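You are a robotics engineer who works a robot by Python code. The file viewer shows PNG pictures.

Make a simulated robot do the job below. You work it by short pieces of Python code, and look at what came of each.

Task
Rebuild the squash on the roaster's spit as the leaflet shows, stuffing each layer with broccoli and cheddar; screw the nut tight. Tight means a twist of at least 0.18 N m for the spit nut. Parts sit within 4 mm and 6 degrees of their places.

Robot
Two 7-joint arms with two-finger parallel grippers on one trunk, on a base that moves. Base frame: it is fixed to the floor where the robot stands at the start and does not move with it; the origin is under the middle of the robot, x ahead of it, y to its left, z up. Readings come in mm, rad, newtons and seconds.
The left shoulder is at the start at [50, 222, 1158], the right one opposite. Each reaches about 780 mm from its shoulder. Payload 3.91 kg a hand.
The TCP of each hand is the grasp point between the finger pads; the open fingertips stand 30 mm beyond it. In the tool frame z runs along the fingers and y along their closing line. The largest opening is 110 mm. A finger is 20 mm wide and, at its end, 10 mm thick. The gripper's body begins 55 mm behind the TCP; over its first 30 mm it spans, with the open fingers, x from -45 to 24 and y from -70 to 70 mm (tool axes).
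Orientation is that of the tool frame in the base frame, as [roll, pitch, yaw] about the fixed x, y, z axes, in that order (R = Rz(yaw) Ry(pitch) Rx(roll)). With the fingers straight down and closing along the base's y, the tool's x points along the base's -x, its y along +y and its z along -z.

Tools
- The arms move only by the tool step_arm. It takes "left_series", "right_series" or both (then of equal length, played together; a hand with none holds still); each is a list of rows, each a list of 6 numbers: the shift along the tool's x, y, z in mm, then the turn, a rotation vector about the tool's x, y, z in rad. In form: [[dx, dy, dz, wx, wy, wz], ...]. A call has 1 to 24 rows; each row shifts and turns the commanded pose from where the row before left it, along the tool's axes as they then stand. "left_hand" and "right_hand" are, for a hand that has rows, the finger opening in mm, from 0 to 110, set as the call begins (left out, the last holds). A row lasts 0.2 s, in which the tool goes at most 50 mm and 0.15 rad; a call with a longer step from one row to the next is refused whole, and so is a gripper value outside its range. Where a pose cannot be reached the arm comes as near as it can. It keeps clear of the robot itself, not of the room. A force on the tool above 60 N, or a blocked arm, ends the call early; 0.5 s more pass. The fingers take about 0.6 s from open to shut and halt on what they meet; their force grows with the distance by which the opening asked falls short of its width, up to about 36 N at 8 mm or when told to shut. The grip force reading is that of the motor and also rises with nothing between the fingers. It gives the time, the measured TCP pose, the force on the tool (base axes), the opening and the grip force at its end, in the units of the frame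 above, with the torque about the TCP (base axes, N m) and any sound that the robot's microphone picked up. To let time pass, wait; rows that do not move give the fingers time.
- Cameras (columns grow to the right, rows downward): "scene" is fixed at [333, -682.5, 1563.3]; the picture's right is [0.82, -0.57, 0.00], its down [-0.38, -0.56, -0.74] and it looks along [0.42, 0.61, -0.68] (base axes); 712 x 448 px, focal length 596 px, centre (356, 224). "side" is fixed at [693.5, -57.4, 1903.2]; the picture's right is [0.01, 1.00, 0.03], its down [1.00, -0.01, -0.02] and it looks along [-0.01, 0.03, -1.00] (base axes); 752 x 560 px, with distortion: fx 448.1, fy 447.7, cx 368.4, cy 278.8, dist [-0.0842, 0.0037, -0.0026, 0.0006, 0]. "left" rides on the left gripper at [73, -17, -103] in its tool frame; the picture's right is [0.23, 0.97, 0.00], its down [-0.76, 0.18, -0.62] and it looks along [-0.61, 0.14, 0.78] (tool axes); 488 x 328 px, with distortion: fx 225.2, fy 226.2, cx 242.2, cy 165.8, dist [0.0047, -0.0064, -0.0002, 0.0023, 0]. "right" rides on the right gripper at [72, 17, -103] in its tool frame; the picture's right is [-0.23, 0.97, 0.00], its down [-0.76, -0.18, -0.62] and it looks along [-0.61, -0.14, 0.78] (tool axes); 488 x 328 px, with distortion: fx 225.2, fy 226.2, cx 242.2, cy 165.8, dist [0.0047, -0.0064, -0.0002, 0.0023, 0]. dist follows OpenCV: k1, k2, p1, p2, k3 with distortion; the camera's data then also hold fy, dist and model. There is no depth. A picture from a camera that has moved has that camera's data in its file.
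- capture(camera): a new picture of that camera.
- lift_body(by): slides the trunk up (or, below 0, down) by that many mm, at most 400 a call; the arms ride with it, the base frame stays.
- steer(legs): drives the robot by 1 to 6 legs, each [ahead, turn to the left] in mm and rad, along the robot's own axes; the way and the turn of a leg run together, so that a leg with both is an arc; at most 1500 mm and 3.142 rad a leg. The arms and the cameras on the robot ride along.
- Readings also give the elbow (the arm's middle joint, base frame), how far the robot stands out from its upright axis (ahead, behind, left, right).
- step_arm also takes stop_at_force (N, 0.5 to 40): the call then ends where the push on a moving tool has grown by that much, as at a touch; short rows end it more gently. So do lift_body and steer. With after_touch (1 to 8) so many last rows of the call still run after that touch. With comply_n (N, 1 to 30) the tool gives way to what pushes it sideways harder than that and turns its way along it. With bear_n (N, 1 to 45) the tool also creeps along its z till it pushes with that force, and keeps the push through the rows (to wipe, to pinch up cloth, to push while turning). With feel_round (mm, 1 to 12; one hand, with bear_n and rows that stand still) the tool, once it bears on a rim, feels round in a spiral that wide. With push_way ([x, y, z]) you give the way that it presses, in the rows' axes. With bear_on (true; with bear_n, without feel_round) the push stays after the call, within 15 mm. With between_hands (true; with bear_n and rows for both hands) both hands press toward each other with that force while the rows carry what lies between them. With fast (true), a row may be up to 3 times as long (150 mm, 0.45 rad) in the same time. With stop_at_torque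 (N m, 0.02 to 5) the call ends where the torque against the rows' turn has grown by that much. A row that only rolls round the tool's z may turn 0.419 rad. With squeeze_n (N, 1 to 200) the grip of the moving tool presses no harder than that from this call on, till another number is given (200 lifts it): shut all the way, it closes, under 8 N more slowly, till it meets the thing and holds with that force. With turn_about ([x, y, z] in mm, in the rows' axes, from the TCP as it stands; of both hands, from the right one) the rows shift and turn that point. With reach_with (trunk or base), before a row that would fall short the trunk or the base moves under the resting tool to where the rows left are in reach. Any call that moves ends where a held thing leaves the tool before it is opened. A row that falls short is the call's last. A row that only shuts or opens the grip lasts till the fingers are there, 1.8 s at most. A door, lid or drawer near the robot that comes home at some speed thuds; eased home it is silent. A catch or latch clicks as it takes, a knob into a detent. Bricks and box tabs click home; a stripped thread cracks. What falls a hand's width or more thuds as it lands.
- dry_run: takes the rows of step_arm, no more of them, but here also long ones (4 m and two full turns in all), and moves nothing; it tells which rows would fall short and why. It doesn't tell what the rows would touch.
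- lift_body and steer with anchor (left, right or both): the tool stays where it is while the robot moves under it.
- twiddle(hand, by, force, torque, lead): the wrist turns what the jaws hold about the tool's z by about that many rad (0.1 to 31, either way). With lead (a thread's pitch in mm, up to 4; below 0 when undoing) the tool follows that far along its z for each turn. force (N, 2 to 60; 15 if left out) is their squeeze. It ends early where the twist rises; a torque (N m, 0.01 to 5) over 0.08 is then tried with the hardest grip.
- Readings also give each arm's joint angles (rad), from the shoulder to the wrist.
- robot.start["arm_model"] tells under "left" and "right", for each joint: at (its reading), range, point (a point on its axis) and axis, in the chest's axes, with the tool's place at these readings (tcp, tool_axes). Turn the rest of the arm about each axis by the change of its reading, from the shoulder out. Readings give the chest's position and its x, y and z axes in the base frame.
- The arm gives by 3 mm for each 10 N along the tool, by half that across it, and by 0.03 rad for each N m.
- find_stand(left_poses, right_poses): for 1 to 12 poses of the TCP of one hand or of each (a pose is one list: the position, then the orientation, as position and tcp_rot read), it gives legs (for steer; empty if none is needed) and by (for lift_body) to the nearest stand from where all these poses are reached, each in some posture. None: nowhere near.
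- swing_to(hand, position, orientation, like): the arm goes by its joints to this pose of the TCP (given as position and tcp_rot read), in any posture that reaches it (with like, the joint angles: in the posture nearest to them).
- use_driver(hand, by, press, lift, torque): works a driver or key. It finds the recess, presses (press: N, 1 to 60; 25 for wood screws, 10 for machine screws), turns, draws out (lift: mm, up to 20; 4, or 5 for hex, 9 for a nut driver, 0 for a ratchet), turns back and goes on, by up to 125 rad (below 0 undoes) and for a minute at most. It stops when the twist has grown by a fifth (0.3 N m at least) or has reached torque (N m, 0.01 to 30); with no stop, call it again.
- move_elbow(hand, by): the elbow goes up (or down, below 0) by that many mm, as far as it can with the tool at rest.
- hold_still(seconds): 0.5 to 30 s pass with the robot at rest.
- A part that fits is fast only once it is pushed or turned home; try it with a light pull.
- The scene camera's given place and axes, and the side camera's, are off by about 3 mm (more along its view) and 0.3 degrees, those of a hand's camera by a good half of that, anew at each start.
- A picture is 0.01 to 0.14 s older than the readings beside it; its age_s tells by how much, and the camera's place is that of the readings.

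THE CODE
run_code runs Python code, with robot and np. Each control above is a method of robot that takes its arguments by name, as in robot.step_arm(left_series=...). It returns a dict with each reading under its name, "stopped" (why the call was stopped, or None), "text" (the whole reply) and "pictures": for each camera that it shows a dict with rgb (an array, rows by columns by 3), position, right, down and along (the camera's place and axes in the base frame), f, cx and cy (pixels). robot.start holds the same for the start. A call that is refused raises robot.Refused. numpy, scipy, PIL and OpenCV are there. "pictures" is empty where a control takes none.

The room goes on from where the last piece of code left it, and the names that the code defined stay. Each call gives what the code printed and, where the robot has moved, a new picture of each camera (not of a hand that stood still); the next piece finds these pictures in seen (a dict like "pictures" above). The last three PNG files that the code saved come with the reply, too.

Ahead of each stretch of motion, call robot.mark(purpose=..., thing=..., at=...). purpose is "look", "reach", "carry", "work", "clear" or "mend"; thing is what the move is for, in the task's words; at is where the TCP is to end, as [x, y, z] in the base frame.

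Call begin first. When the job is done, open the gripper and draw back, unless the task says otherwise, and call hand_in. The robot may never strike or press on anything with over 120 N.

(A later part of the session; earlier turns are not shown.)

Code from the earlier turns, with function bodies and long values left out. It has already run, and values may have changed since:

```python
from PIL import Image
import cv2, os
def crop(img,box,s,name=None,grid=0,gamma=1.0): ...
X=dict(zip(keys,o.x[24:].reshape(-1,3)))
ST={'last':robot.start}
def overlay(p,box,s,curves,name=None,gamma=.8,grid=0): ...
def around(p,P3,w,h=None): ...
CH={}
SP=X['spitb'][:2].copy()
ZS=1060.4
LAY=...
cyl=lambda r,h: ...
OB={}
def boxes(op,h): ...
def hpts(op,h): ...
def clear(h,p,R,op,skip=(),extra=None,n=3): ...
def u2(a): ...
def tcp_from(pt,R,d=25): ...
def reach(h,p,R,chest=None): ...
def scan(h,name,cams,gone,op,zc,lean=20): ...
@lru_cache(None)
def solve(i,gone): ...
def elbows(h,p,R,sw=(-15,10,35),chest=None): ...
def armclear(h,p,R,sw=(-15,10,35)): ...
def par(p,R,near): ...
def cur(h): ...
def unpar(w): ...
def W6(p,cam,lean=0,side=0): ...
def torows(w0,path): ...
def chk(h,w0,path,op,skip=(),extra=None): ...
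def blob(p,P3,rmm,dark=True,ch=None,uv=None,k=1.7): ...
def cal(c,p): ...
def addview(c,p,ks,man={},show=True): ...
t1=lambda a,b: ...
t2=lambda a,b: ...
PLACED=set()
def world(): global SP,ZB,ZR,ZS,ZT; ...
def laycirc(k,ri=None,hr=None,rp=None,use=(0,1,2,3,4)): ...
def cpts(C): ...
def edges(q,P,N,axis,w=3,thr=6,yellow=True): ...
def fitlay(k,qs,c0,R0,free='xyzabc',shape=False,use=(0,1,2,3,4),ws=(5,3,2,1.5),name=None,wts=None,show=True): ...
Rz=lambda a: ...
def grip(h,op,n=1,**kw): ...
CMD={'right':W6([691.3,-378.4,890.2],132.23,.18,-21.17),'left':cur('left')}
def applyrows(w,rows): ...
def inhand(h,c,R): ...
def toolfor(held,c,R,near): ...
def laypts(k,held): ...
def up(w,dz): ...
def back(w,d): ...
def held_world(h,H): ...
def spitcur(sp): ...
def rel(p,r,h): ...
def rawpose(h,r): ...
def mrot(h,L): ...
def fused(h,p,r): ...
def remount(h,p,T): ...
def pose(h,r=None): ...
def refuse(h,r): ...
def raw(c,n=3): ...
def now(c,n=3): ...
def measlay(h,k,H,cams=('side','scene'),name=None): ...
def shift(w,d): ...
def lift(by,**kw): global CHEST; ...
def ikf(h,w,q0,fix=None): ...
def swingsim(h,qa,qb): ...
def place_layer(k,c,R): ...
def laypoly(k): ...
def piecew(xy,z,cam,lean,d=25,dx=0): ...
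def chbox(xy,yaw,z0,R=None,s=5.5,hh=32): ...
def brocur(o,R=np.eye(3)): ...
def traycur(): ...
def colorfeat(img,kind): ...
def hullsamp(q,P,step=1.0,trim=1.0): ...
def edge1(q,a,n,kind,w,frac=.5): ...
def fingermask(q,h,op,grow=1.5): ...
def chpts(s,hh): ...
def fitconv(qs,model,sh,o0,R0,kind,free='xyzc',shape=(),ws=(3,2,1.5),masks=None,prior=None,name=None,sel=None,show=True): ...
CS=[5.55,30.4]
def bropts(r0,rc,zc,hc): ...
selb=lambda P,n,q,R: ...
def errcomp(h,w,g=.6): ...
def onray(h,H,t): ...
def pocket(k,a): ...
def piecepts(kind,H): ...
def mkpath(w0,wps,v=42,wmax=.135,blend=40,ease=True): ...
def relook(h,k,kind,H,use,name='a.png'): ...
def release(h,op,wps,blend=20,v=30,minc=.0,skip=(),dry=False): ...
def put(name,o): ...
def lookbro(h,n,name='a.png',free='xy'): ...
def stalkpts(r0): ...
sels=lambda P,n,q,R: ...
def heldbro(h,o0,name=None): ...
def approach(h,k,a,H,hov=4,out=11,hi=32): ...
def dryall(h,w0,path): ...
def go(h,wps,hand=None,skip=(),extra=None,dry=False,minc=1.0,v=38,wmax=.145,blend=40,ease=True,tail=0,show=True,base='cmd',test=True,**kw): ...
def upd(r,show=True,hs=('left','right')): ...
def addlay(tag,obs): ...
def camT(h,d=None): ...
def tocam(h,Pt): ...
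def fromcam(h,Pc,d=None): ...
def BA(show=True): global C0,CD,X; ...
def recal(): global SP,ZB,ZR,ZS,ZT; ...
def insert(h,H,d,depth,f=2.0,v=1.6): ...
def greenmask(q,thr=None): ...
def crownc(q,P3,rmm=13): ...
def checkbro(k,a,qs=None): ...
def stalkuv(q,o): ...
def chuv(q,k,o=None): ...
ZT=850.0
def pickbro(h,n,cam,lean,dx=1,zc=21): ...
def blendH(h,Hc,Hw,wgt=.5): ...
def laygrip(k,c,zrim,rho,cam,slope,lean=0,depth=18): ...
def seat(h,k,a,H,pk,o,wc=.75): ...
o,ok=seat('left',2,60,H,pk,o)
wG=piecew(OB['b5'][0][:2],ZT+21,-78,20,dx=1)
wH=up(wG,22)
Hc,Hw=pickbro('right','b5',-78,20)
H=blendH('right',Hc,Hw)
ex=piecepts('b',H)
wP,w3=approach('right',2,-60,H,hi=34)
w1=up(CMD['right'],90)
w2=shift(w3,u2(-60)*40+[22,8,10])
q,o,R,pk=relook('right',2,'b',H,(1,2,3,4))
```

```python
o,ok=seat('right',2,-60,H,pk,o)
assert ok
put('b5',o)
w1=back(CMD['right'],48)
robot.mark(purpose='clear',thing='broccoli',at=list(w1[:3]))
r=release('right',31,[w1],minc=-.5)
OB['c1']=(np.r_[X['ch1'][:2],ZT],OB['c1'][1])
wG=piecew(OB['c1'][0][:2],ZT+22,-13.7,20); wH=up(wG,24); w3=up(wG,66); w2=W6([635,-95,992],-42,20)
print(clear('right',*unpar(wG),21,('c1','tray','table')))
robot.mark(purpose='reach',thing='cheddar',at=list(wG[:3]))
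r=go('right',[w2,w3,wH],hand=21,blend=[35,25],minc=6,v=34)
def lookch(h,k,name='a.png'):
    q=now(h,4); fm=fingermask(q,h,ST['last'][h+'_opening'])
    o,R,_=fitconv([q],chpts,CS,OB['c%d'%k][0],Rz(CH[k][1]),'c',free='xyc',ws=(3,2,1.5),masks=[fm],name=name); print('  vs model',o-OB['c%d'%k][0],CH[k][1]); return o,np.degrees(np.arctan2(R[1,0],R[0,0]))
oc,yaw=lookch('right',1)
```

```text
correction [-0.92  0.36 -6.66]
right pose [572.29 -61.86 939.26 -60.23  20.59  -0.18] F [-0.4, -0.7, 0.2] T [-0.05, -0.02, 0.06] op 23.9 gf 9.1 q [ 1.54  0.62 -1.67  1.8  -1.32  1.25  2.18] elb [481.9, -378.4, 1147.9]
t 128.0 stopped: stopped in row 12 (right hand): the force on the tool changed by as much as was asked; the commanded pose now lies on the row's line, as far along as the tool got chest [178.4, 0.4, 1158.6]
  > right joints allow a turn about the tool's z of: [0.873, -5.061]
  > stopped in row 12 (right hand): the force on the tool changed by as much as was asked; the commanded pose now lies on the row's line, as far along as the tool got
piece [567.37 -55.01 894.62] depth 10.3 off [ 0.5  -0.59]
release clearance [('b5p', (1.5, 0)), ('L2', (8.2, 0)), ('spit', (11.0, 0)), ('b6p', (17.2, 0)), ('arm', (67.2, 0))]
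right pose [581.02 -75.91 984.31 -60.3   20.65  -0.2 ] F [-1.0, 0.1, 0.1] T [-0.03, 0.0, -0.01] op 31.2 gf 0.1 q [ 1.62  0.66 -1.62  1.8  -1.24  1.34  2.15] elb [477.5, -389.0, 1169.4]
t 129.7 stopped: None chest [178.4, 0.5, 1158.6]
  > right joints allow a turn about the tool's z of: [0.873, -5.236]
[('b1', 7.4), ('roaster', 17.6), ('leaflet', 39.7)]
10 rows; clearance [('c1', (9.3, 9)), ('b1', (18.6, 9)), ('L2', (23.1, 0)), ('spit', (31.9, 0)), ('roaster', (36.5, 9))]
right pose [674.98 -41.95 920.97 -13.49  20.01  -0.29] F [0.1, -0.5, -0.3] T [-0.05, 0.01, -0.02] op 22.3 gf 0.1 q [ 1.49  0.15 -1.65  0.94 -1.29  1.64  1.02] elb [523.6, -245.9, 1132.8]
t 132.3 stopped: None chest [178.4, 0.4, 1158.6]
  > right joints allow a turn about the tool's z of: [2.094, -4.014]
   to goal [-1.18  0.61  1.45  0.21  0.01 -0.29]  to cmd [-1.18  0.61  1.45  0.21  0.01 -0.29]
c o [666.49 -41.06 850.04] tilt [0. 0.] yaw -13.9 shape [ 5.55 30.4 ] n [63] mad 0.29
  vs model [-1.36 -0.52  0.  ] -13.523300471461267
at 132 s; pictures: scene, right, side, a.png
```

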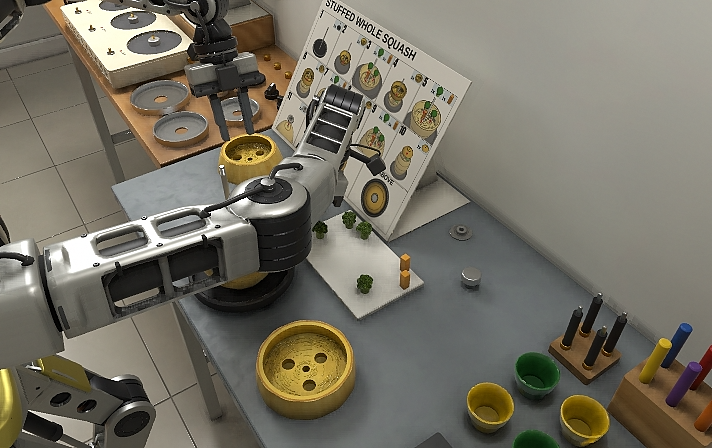

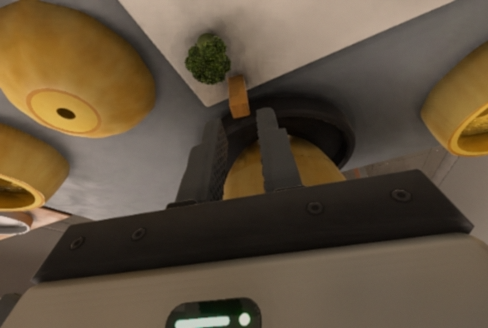

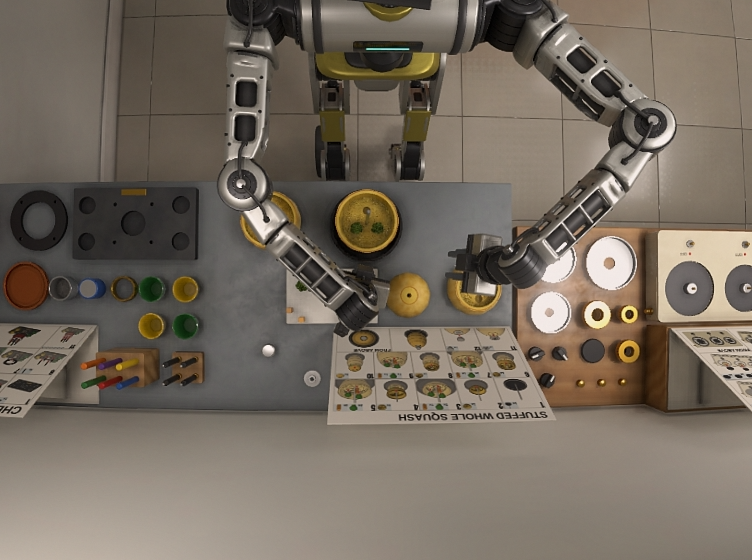

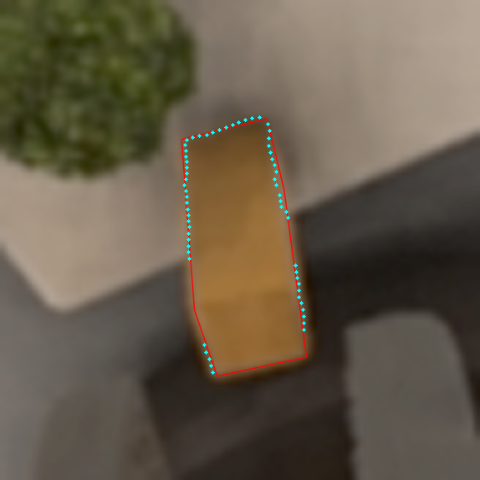

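```python
def pickch(h,k,oc,cam,lean,zc=22,dx=0):
    n='c%d'%k; o=.5*oc+.5*OB[n][0]
    r=go(h,[errcomp(h,piecew(o[:2],ZT+zc,cam,lean,dx=dx))],v=9,skip=(n,))
    r=grip(h,0,squeeze_n=12)
    q=now(h,4); fm=fingermask(q,h,r[h+'_opening']); Ry=Rz(cur(h)[3])
    og,_,_=fitconv([q],chpts,CS,o,Ry,'c',free='xy',masks=[fm],name='a.png')
    Hc=inhand(h,og,Ry); Hw=inhand(h,OB[n][0],Ry); print('in hand by camera',Hc[0],'by world',Hw[0]); del OB[n]; PLACED.add(n); return Hc,Hw
Hc,Hw=pickch('right',1,oc,-13.7,20)
H=blendH('right',Hc,Hw); ex=piecepts('c',H); print(H[0])
wP,w3=approach('right',2,180,H,hi=34)
w1=up(CMD['right'],92); w1[:2]+=[4,-10]; w1[3]+=10
wa=W6([640,-165,992],75,20); wb=W6([505,-150,992],168,20)
go('right',[w1,wa,wb,w3,wP],extra=ex,blend=[40,60,45,15],skip=('tray',),dry=True)
```

```text
4 rows; clearance [('b1', (7.0, 3)), ('tray', (13.0, 3)), ('roaster', (17.3, 3)), ('table', (22.5, 3)), ('L2', (39.6, 0))]
right pose [676.53 -42.8  896.36 -13.48  20.03  -0.18] F [0.2, 0.1, -1.0] T [-0.01, 0.02, 0.01] op 22.3 gf 0.0 q [ 1.45  0.13 -1.66  0.9  -1.31  1.61  0.99] elb [523.8, -242.3, 1120.4]
t 133.8 stopped: None chest [178.5, 0.4, 1158.6]
  > right joints allow a turn about the tool's z of: [2.094, -4.014]
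   to goal [ 0.35  0.39  1.7   0.22  0.03 -0.18]  to cmd [ 0.35  0.39  1.7   0.22  0.03 -0.18]
right pose [676.48 -42.7  896.36 -13.48  20.04  -0.18] F [1.3, -0.3, 0.2] T [-0.03, -0.02, -0.04] op 10.9 gf 14.3 q [ 1.45  0.13 -1.66  0.9  -1.31  1.61  0.99] elb [523.8, -242.3, 1120.4]
t 134.9 stopped: None chest [178.5, 0.4, 1158.6]
  > right joints allow a turn about the tool's z of: [2.094, -4.014]
c o [666.74 -40.9  850.04] tilt [0. 0.] yaw -13.5 shape [ 5.55 30.4 ] n [37] mad 0.18
in hand by camera [ 6.58  0.38 46.91] by world [ 7.51 -0.24 46.57]
[ 6.87  0.46 46.24]
30 rows; clearance [('spit', (-2.8, 17)), ('L2', (4.0, 29)), ('b1', (10.8, 0)), ('table', (21.1, 0)), ('b5p', (21.1, 29))]
every row is in reach
at 135 s; pictures: scene, right, side, a.png
```

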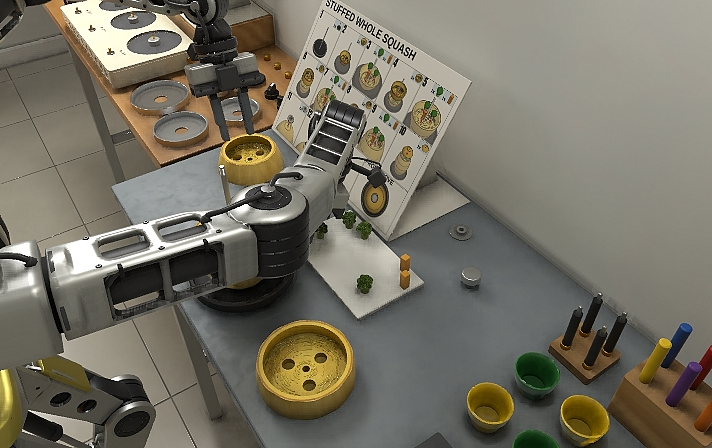

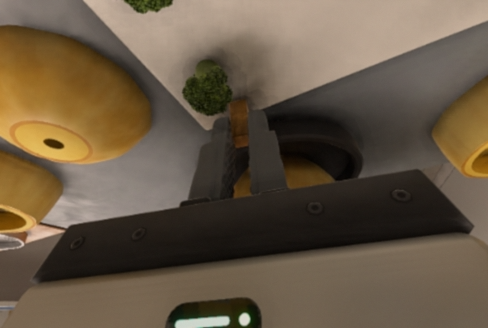

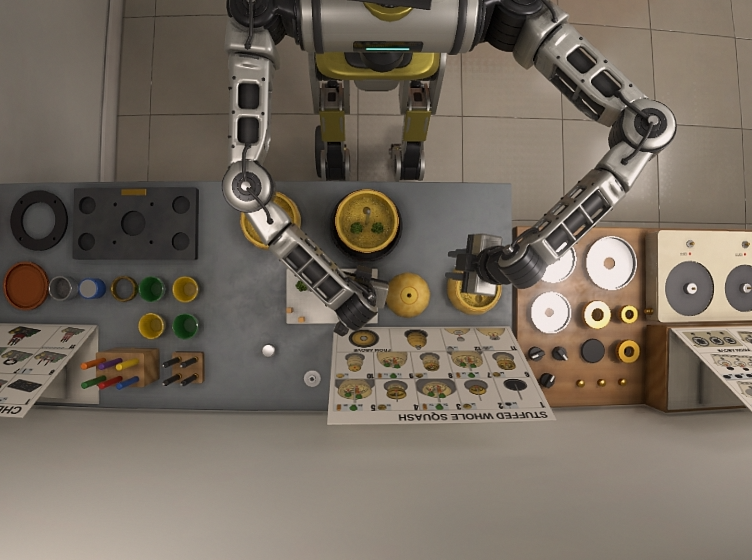

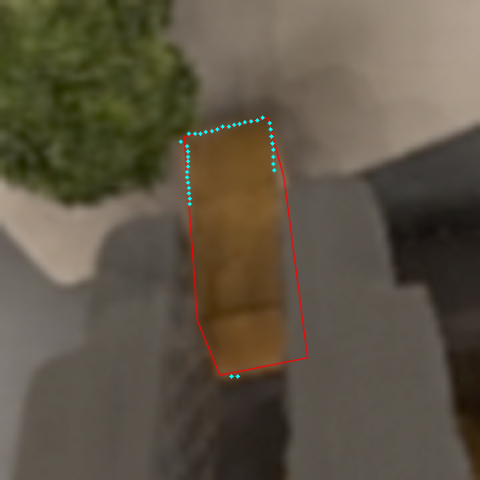

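```python
wa=W6([640,-165,1035],75,20); wb=W6([510,-150,1025],165,20)
p_=mkpath(CMD['right'],[w1,wa,wb,w3,wP],38,.145,[40,60,45,15]); print([clear('right',*unpar(w),11,n=1,skip=('tray','table'))[0][1] for w in p_])
assert min(clear('right',*unpar(w),11,n=1,skip=('tray','table'))[0][1] for w in p_[3:-5])>18
robot.mark(purpose='carry',thing='cheddar',at=list(wP[:3]-[0,0,14]))
r=go('right',[w1,wa,wb,w3,wP],extra=ex,blend=[40,60,45,15],skip=('tray',),minc=3)
q,o,R,pk=relook('right',2,'c',H,(1,2,3,4)); print(pocket(2,180))
```

```text
[10.8, 27.6, 38.4, 44.5, 50.6, 92.7, 101.0, 111.5, 124.3, 139.6, 157.1, 176.7, 198.1, 211.5, 224.1, 22.2, 18.3, 17.8, 28.5, 49.4, 274.0, 282.0, 289.4, 295.5, 33.8, 27.6, 21.4, 17.1, 13.0, 11.0]
Traceback (most recent call last):
  File "code71", line 4, in <module>
    assert min(clear('right',*unpar(w),11,n=1,skip=('tray','table'))[0][1] for w in p_[3:-5])>18
           ^^^^^^^^^^^^^^^^^^^^^^^^^^^^^^^^^^^^^^^^^^^^^^^^^^^^^^^^^^^^^^^^^^^^^^^^^^^^^^^^^^^^^
AssertionError
at 135 s; pictures: none, as the robot has not moved
```

```python
wa=W6([640,-165,1042],75,20); wb=W6([510,-150,1037],165,20)
robot.mark(purpose='carry',thing='cheddar',at=list(wP[:3]-[0,0,14]))
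r=go('right',[w1,wa,wb,w3,wP],extra=ex,blend=[40,60,45,15],skip=('tray',),minc=3)
q,o,R,pk=relook('right',2,'c',H,(1,2,3,4)); print(pocket(2,180))
```

```text
30 rows; clearance [('L2', (4.0, 29)), ('b1', (10.8, 0)), ('spit', (11.0, 29)), ('table', (21.1, 0)), ('b5p', (21.1, 29))]
right pose [518.85 -32.13 955.31 179.74  20.18  -0.01] F [0.1, -0.5, -0.3] T [0.0, 0.01, -0.01] op 10.9 gf 13.9 q [ 1.77  0.35 -1.84  2.22 -1.88  1.41 -1.22] elb [509.4, -306.5, 1208.7]
t 141.9 stopped: None chest [176.1, 0.8, 1158.1]
  > right joints allow a turn about the tool's z of: [4.538, -1.745]
   to goal [ 0.52  0.47 -0.03 -0.06  0.14  0.17]  to cmd [ 0.52  0.47 -0.03 -0.06  0.14  0.17]
L2 c [554.95 -31.01 904.71] tilt(deg x,y) [0. 0.] yaw 59.7 shape [61.02 25.07  8.8 ] n [97] mad 0.12
piece [528.35 -31.71 909.54] tilt [-0.14  0.17] pocket [528.45 -30.89 904.71] pocket-piece [ 0.09  0.82 -4.83]
(array([527.72, -32.04, 905.54]), np.float64(179.8))
at 142 s; pictures: scene, right, side, a.png
```

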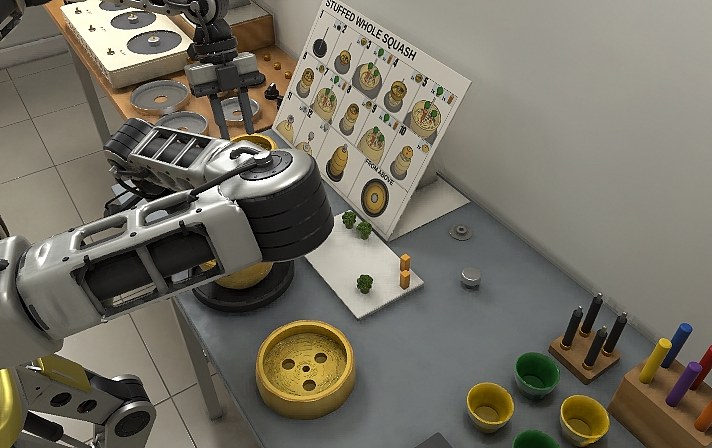

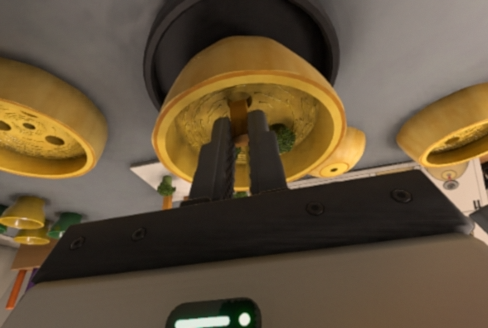

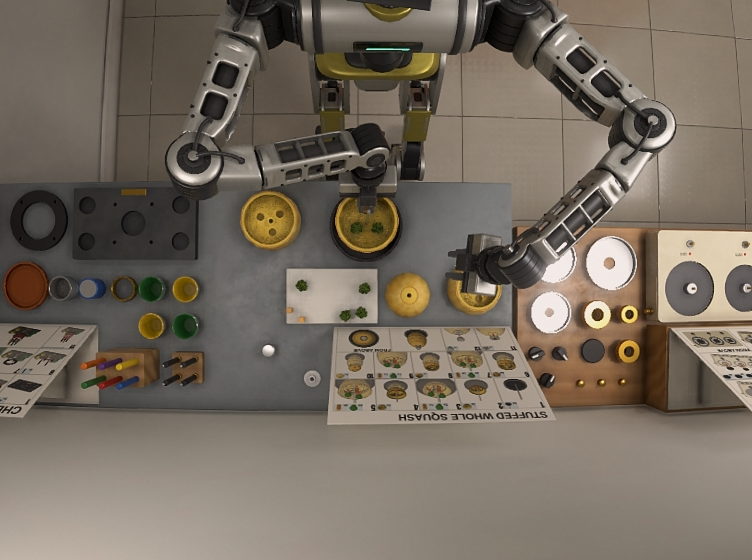

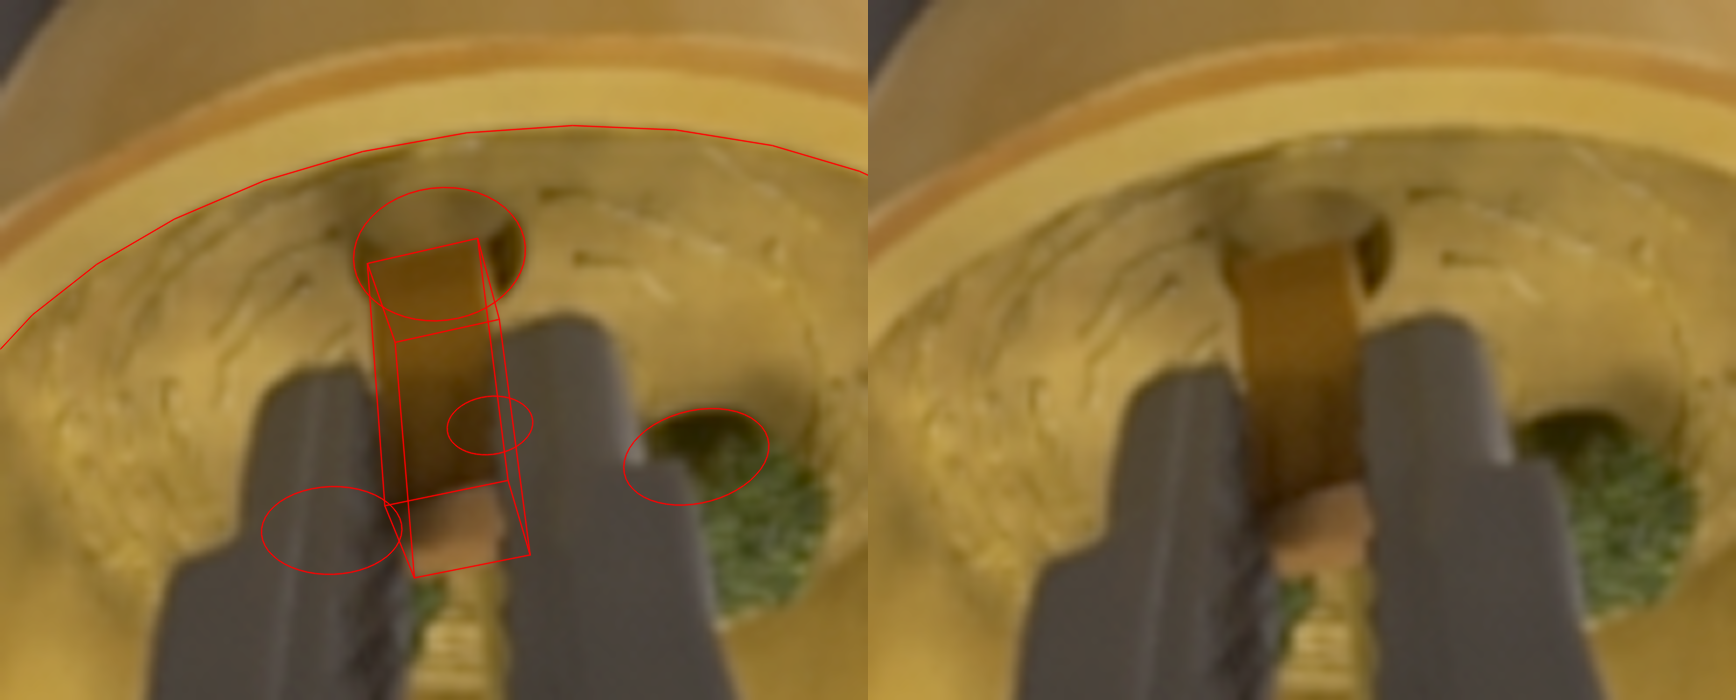

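```python
o,ok=seat('right',2,180,H,pk,o,wc=.85)
assert ok
put('c1',o)
w1=back(CMD['right'],48)
robot.mark(purpose='clear',thing='cheddar',at=list(w1[:3]))
r=release('right',22,[w1],minc=-.5)
qr=now('right',4); qs=now('side',6)
Image.fromarray(np.hstack([cv2.resize(overlay(qr,(150,30,340,200),4,chbox(o[:2],0,o[2],None,5.55,30.4),gamma=.7),(760,680)),cv2.resize(crop(qs['rgb'],around(qs,np.r_[SP,920],36),10),(680,680))])).save('a.png')
checkbro(2,60,qs); checkbro(2,-60,qs)
LAY[3]['fl']=15.
for lean in (22,25,28):
    wG=laygrip(3,X['Ac'],X['Ac'][2]+25,-22,68,-7,lean,depth=17); wF=laygrip(3,SP,970.5,-90,0,-4,lean,depth=17)
    print(lean,wG,clear('right',*unpar(wG),24),clear('right',*unpar(wF),22))
```

```text
correction [-0.01  0.65 -4.83]
right pose [517.73 -31.86 940.72 179.67  20.08  -0.06] F [-0.1, -0.2, 0.7] T [-0.02, -0.01, 0.0] op 10.9 gf 13.8 q [ 1.74  0.34 -1.87  2.22 -1.92  1.4  -1.2 ] elb [509.9, -303.2, 1202.3]
t 144.7 stopped: stopped in row 11 (right hand): the force on the tool changed by as much as was asked; the commanded pose now lies on the row's line, as far along as the tool got chest [176.1, 0.8, 1158.1]
  > right joints allow a turn about the tool's z of: [4.538, -1.92]
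  > stopped in row 11 (right hand): the force on the tool changed by as much as was asked; the commanded pose now lies on the row's line, as far along as the tool got
piece [527.16 -31.41 894.93] depth 9.8 off [-1.29 -0.52]
release clearance [('c1p', (4.7, 0)), ('L2', (10.3, 0)), ('spit', (14.3, 0)), ('b5p', (20.1, 0)), ('arm', (66.3, 0))]
right pose [502.12 -31.58 985.51 179.66  20.14  -0.12] F [-1.2, 0.0, -0.2] T [0.0, -0.03, 0.01] op 22.0 gf 0.1 q [ 1.83  0.35 -1.76  2.27 -1.78  1.46 -1.19] elb [505.8, -305.3, 1226.2]
t 146.4 stopped: None chest [176.2, 0.8, 1158.1]
  > right joints allow a turn about the tool's z of: [4.363, -1.745]
crown [569.01  -8.86 915.54] r 13.1 off pocket [1.46 0.37] radial 1.0549018195904982
crown [568.21 -55.02 915.54] r 13.8 off pocket [0.82 0.11] radial 0.3131038862953357
22 [ 600.9  -270.32  890.31   68.     22.     -7.  ] [('L3', 1.9), ('table', 15.7), ('tray', 66.1)] [('spit', 2.7), ('L2', 20.1), ('b5p', 28.2)]
25 [ 601.31 -269.51  889.69   68.     25.     -7.  ] [('L3', 1.4), ('table', 15.2), ('tray', 65.7)] [('spit', 6.7), ('L2', 19.7), ('b5p', 27.9)]
28 [ 601.71 -268.75  889.     68.     28.     -7.  ] [('L3', 1.0), ('table', 14.8), ('tray', 65.1)] [('spit', 10.6), ('L2', 19.3), ('b5p', 27.7)]
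at 146 s; pictures: scene, right, side, a.png
```

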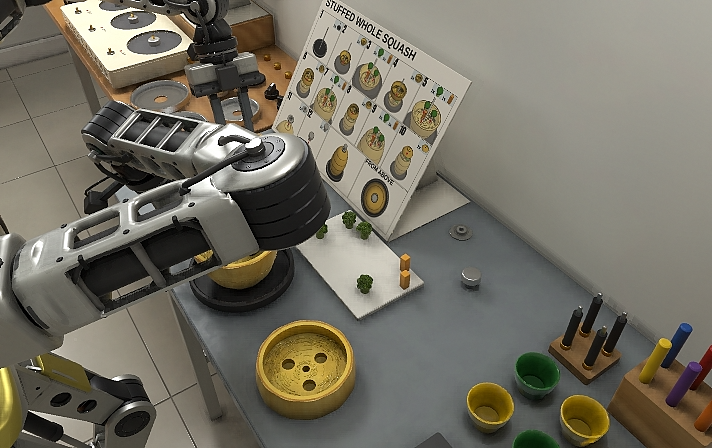

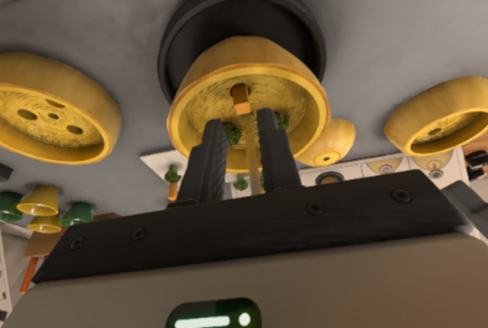

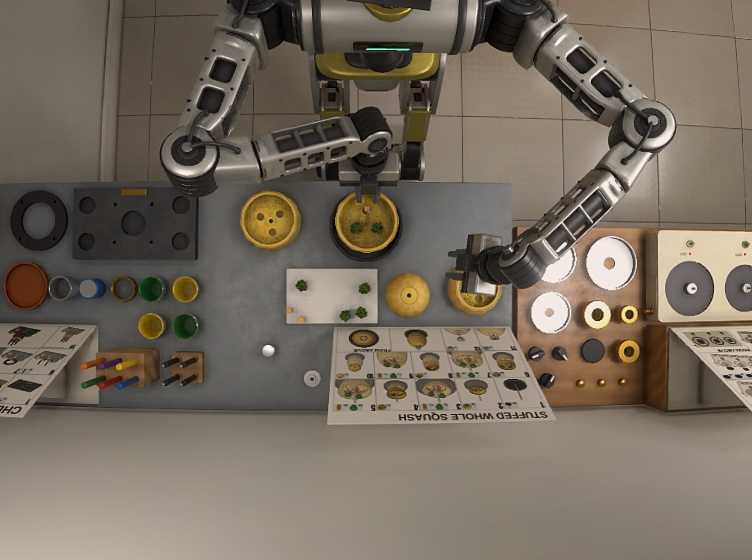

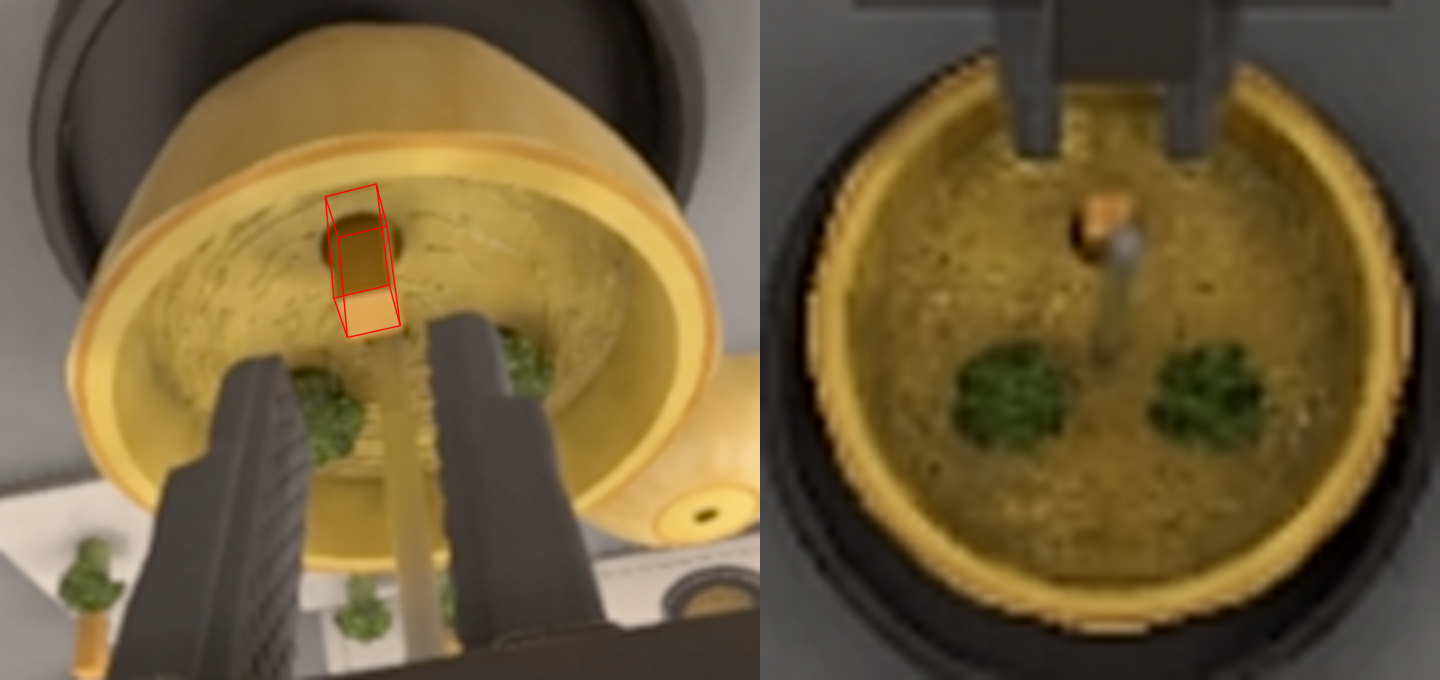

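```python
OB['L3']=(np.r_[X['Ac'][:2],X['Ac'][2]-15],laypoly(3))
wG=laygrip(3,X['Ac'],X['Ac'][2]+25,-22,68,-6,27,depth=16.5); print(X['Ac'],clear('right',*unpar(wG),24))
wH=back(wG,36); wA=back(wG,80); wa=W6([505,-190,1015],160,20); wb=W6([590,-262,995],90,24,-4)
p_=mkpath(CMD['right'],[wa,wb,wA,wH],38,.145,[60,40,20]); print([clear('right',*unpar(w),24,n=1,skip=('tray','table'))[0] for w in p_])
robot.mark(purpose='reach',thing='third squash layer',at=list(wG[:3]))
r=go('right',[wa,wb,wA,wH],hand=24,blend=[60,40,20],minc=10)
c3,R3,_=fitlay(3,[now('right',4)],X['Ac'],Rz(7.9),name='a.png')
```

```text
[ 542.14 -255.    854.64] [('L3', 1.7), ('table', 15.8), ('tray', 65.3)]
[('L2', 26.0), ('L2', 31.0), ('L2', 37.7), ('leaflet', 296.0), ('leaflet', 293.5), ('leaflet', 289.8), ('leaflet', 285.9), ('leaflet', 282.3), ('leaflet', 277.5), ('leaflet', 271.8), ('leaflet', 267.2), ('leaflet', 258.4), ('leaflet', 241.7), ('leaflet', 214.3), ('leaflet', 189.0), ('leaflet', 167.4), ('L3', 27.9), ('L3', 16.3), ('L3', 10.8)]
19 rows; clearance [('L3', (10.8, 18)), ('L2', (26.0, 0)), ('spit', (27.4, 0)), ('c1p', (35.7, 0)), ('table', (47.7, 18))]
right pose [ 606.19 -252.45  921.62   68.05   27.12   -5.84] F [0.1, -0.1, 1.1] T [0.01, 0.02, 0.03] op 24.2 gf 0.0 q [ 1.7   0.68 -1.96  1.76 -1.68  1.71 -0.1 ] elb [467.5, -391.1, 1180.0]
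t 150.6 stopped: None chest [177.7, -0.6, 1154.9]
  > right joints allow a turn about the tool's z of: [3.142, -2.793]
   to goal [ 1.45  0.06 -0.05  0.05  0.12  0.16]  to cmd [ 1.45  0.06 -0.05  0.05  0.12  0.16]
L3 c [ 542.1  -255.    854.76] tilt(deg x,y) [ 0.01 -0.23] yaw 7.8 shape [57.55 24.92  8.8 ] n [159] mad 0.1
at 151 s; pictures: scene, right, side, a.png
```

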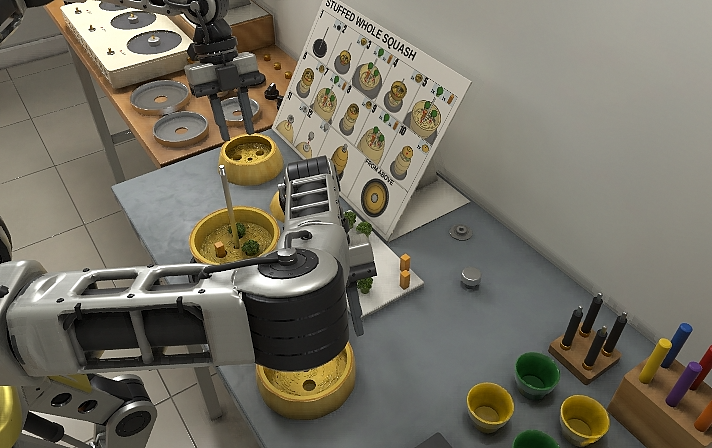

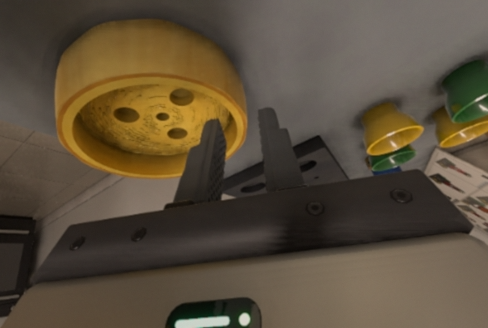

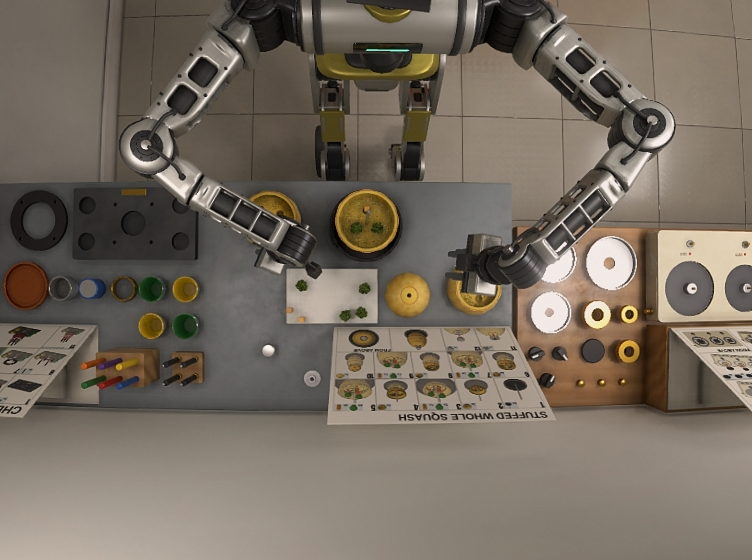

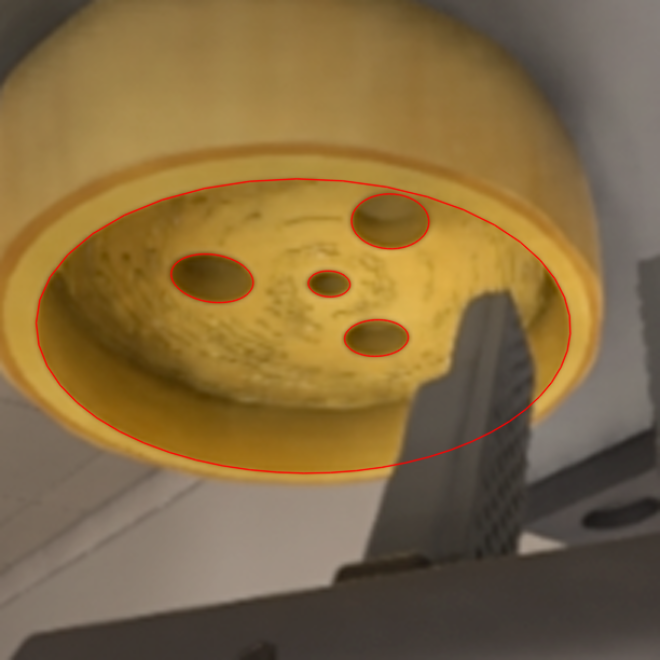

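```python
r=go('right',[errcomp('right',wG,.5)],v=12,minc=.3)
r=grip('right',0,squeeze_n=200)
cg,Rg,_=fitlay(3,[now('right')],c3,R3,name='a.png')
H=inhand('right',cg,Rg); print(H[0])
wT=toolfor(H,np.r_[X['spitt'][:2],ZS+15+15],Rz(-60),0); print(wT)
w1=up(CMD['right'],90); w1[3]-=8; w2=wT.copy(); w2[:2]+=(w1[:2]-wT[:2])*.55; w2[2]+=12; w2[3]+=22
ex=laypts(3,H)
go('right',[w1,w2,wT],skip=('L3','table'),extra=ex,dry=True,blend=[60,60])
```

```text
5 rows; clearance [('L3', (1.7, 4)), ('table', (15.8, 4)), ('tray', (65.5, 1)), ('arm', (98.2, 0)), ('leaflet', (141.2, 4))]
right pose [ 601.01 -268.73  889.99   68.15   27.19   -5.85] F [-0.9, 1.0, -0.4] T [0.0, 0.03, -0.01] op 24.2 gf 0.1 q [ 1.65  0.71 -1.99  1.76 -1.74  1.65 -0.1 ] elb [464.9, -403.8, 1167.6]
t 151.9 stopped: None chest [177.7, -0.6, 1154.9]
  > right joints allow a turn about the tool's z of: [3.142, -2.793]
   to goal [0.01 0.22 0.19 0.15 0.19 0.15]  to cmd [0.01 0.22 0.19 0.15 0.19 0.15]
right pose [ 601.54 -268.27  889.49   68.19   27.18   -6.24] F [1.0, -0.6, -0.7] T [-0.08, -0.21, 0.02] op 10.1 gf 36.2 q [ 1.65  0.71 -2.    1.76 -1.75  1.65 -0.09] elb [464.9, -403.8, 1167.6]
t 152.5 stopped: None chest [177.7, -0.6, 1154.9]
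  > right joints allow a turn about the tool's z of: [3.142, -2.793]
L3 c [ 542.51 -254.7   855.68] tilt(deg x,y) [ 0.64 -0.62] yaw 6.9 shape [57.55 24.92  8.8 ] n [144] mad 0.12
[  4.08 -63.16  28.38]
[ 566.16  -91.71 1127.08    1.34   27.51   -7.06]
13 rows; clearance [('spit', (16.9, 11)), ('tray', (46.3, 0)), ('arm', (108.6, 0)), ('leaflet', (146.0, 0))]
every row is in reach
at 153 s; pictures: scene, right, side, a.png
```

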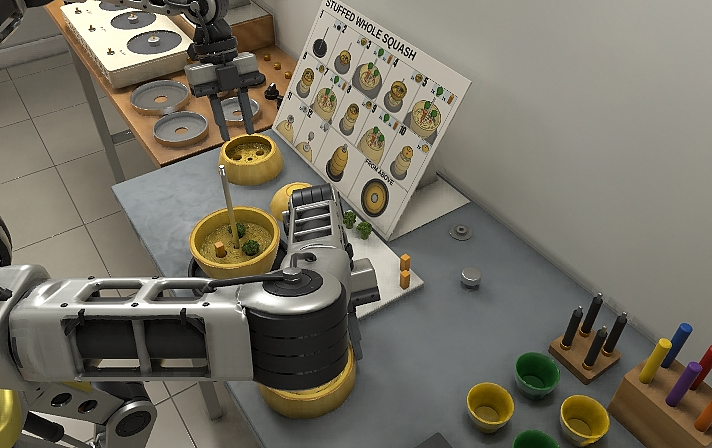

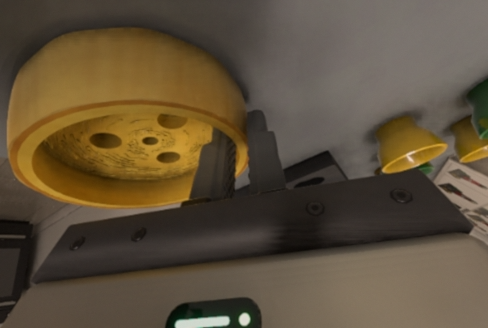

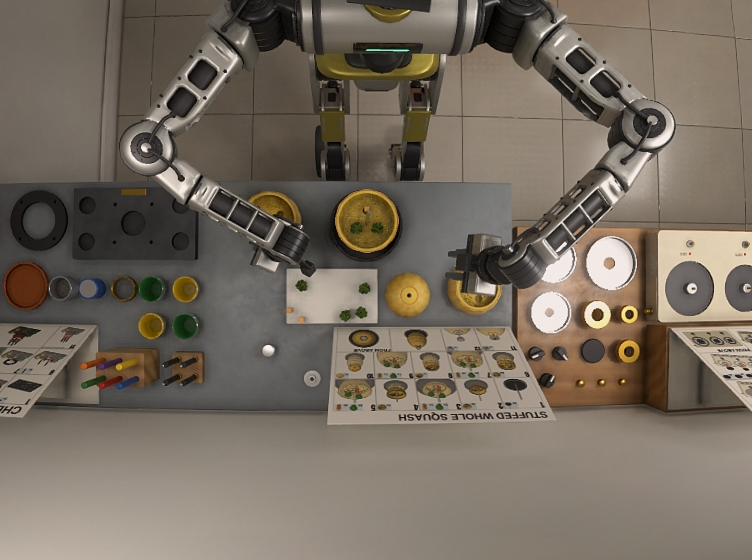

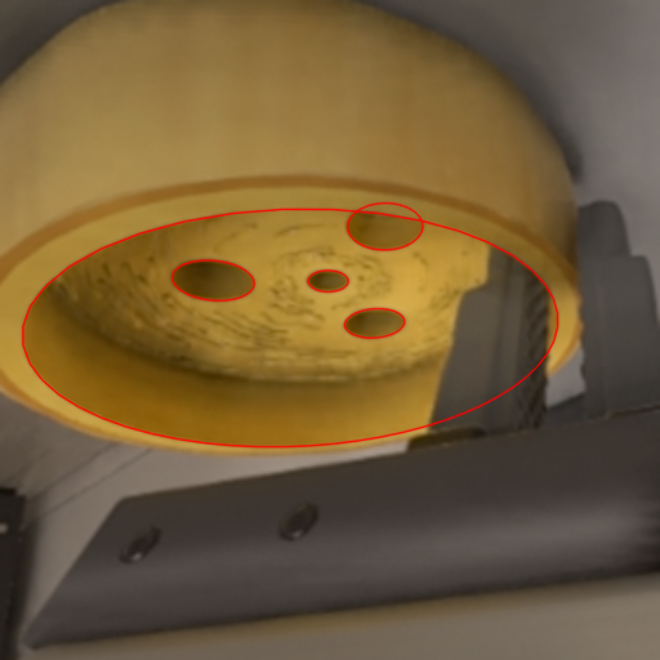

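```python
robot.mark(purpose='carry',thing='third squash layer',at=list(wT[:3]-[0,0,147]))
r=go('right',[up(CMD['right'],25)],skip=('L3','table'),v=14)
c,R,_=fitlay(3,[now('right')],*held_world('right',H),ws=(7,5,3,2,1.5))
H=inhand('right',c,R); print(H[0]); ex=laypts(3,H)
assert np.degrees(np.arccos(R[2,2]))<6
wT=toolfor(H,np.r_[X['spitt'][:2],ZS+15+10],Rz(-60),0); print(wT)
w1=up(CMD['right'],80); w1[3]-=10; w2=wT.copy(); w2[:2]+=(w1[:2]-wT[:2])*.55; w2[2]+=14; w2[3]+=22
r=go('right',[w1,w2,wT],skip=('L3','table'),extra=ex,blend=[60,60],v=34,minc=8)
pr=raw('right',4); ps=raw('side',4); pc=raw('scene',4)
c,R,_=fitlay(3,[cal('right',pr)],*held_world('right',H)); cs,Rs,_=fitlay(3,[cal('side',ps),cal('scene',pc)],c,R,'xyzc',ws=(2,2,1.5))
fitlay(3,[cal('right',pr),cal('side',ps),cal('scene',pc)],c,R,name='a.png'); print(X['spitt'])
```

```text
4 rows; clearance [('tray', (69.6, 0)), ('arm', (107.4, 0)), ('leaflet', (144.8, 0))]
right pose [ 602.24 -269.16  913.99   68.14   27.11   -6.18] F [-0.1, 1.3, -2.9] T [-0.06, -0.16, 0.01] op 10.0 gf 36.7 q [ 1.69  0.73 -1.97  1.78 -1.71  1.7  -0.11] elb [464.2, -404.6, 1174.1]
t 153.6 stopped: None chest [177.9, -0.6, 1154.9]
  > right joints allow a turn about the tool's z of: [3.142, -2.793]
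   to goal [ 1.24 -0.21 -0.81  0.14  0.11 -0.18]  to cmd [ 1.24 -0.21 -0.81  0.14  0.11 -0.18]
L3 c [ 543.13 -255.47  880.49] tilt(deg x,y) [ 0.94 -0.8 ] yaw 7.0 shape [57.55 24.92  8.8 ] n [148] mad 0.12
[  3.96 -63.22  28.13]
[ 566.04  -91.64 1122.11    1.23   27.51   -7.35]
13 rows; clearance [('spit', (11.9, 11)), ('tray', (53.6, 0)), ('arm', (112.1, 0)), ('leaflet', (156.9, 0))]
right pose [ 567.42  -90.29 1122.43    1.44   27.49   -7.56] F [0.7, 0.1, -3.0] T [-0.18, -0.03, 0.02] op 10.0 gf 35.9 q [ 2.21  0.27 -2.08  1.4  -0.61  1.81  0.94] elb [467.1, -284.5, 1321.2]
t 156.7 stopped: None chest [177.3, 0.3, 1157.5]
  > right joints allow a turn about the tool's z of: [2.269, -4.189]
   to goal [ 1.38  1.35  0.32  0.21 -0.02 -0.21]  to cmd [ 1.38  1.35  0.32  0.21 -0.02 -0.21]
L3 c [ 556.33  -31.33 1087.67] tilt(deg x,y) [ 0.02 -0.03] yaw -59.7 shape [57.55 24.92  8.8 ] n [140] mad 0.08
L3 c [ 555.88  -31.36 1082.1 ] tilt(deg x,y) [ 0.02 -0.03] yaw -59.6 shape [57.55 24.92  8.8 ] n [114, 4] mad 0.1
L3 c [ 556.69  -31.62 1087.94] tilt(deg x,y) [-0.1   0.04] yaw -59.8 shape [57.55 24.92  8.8 ] n [140, 114, 1] mad 0.14
[ 555.28  -32.59 1062.46]
at 157 s; pictures: scene, right, side, a.png
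```

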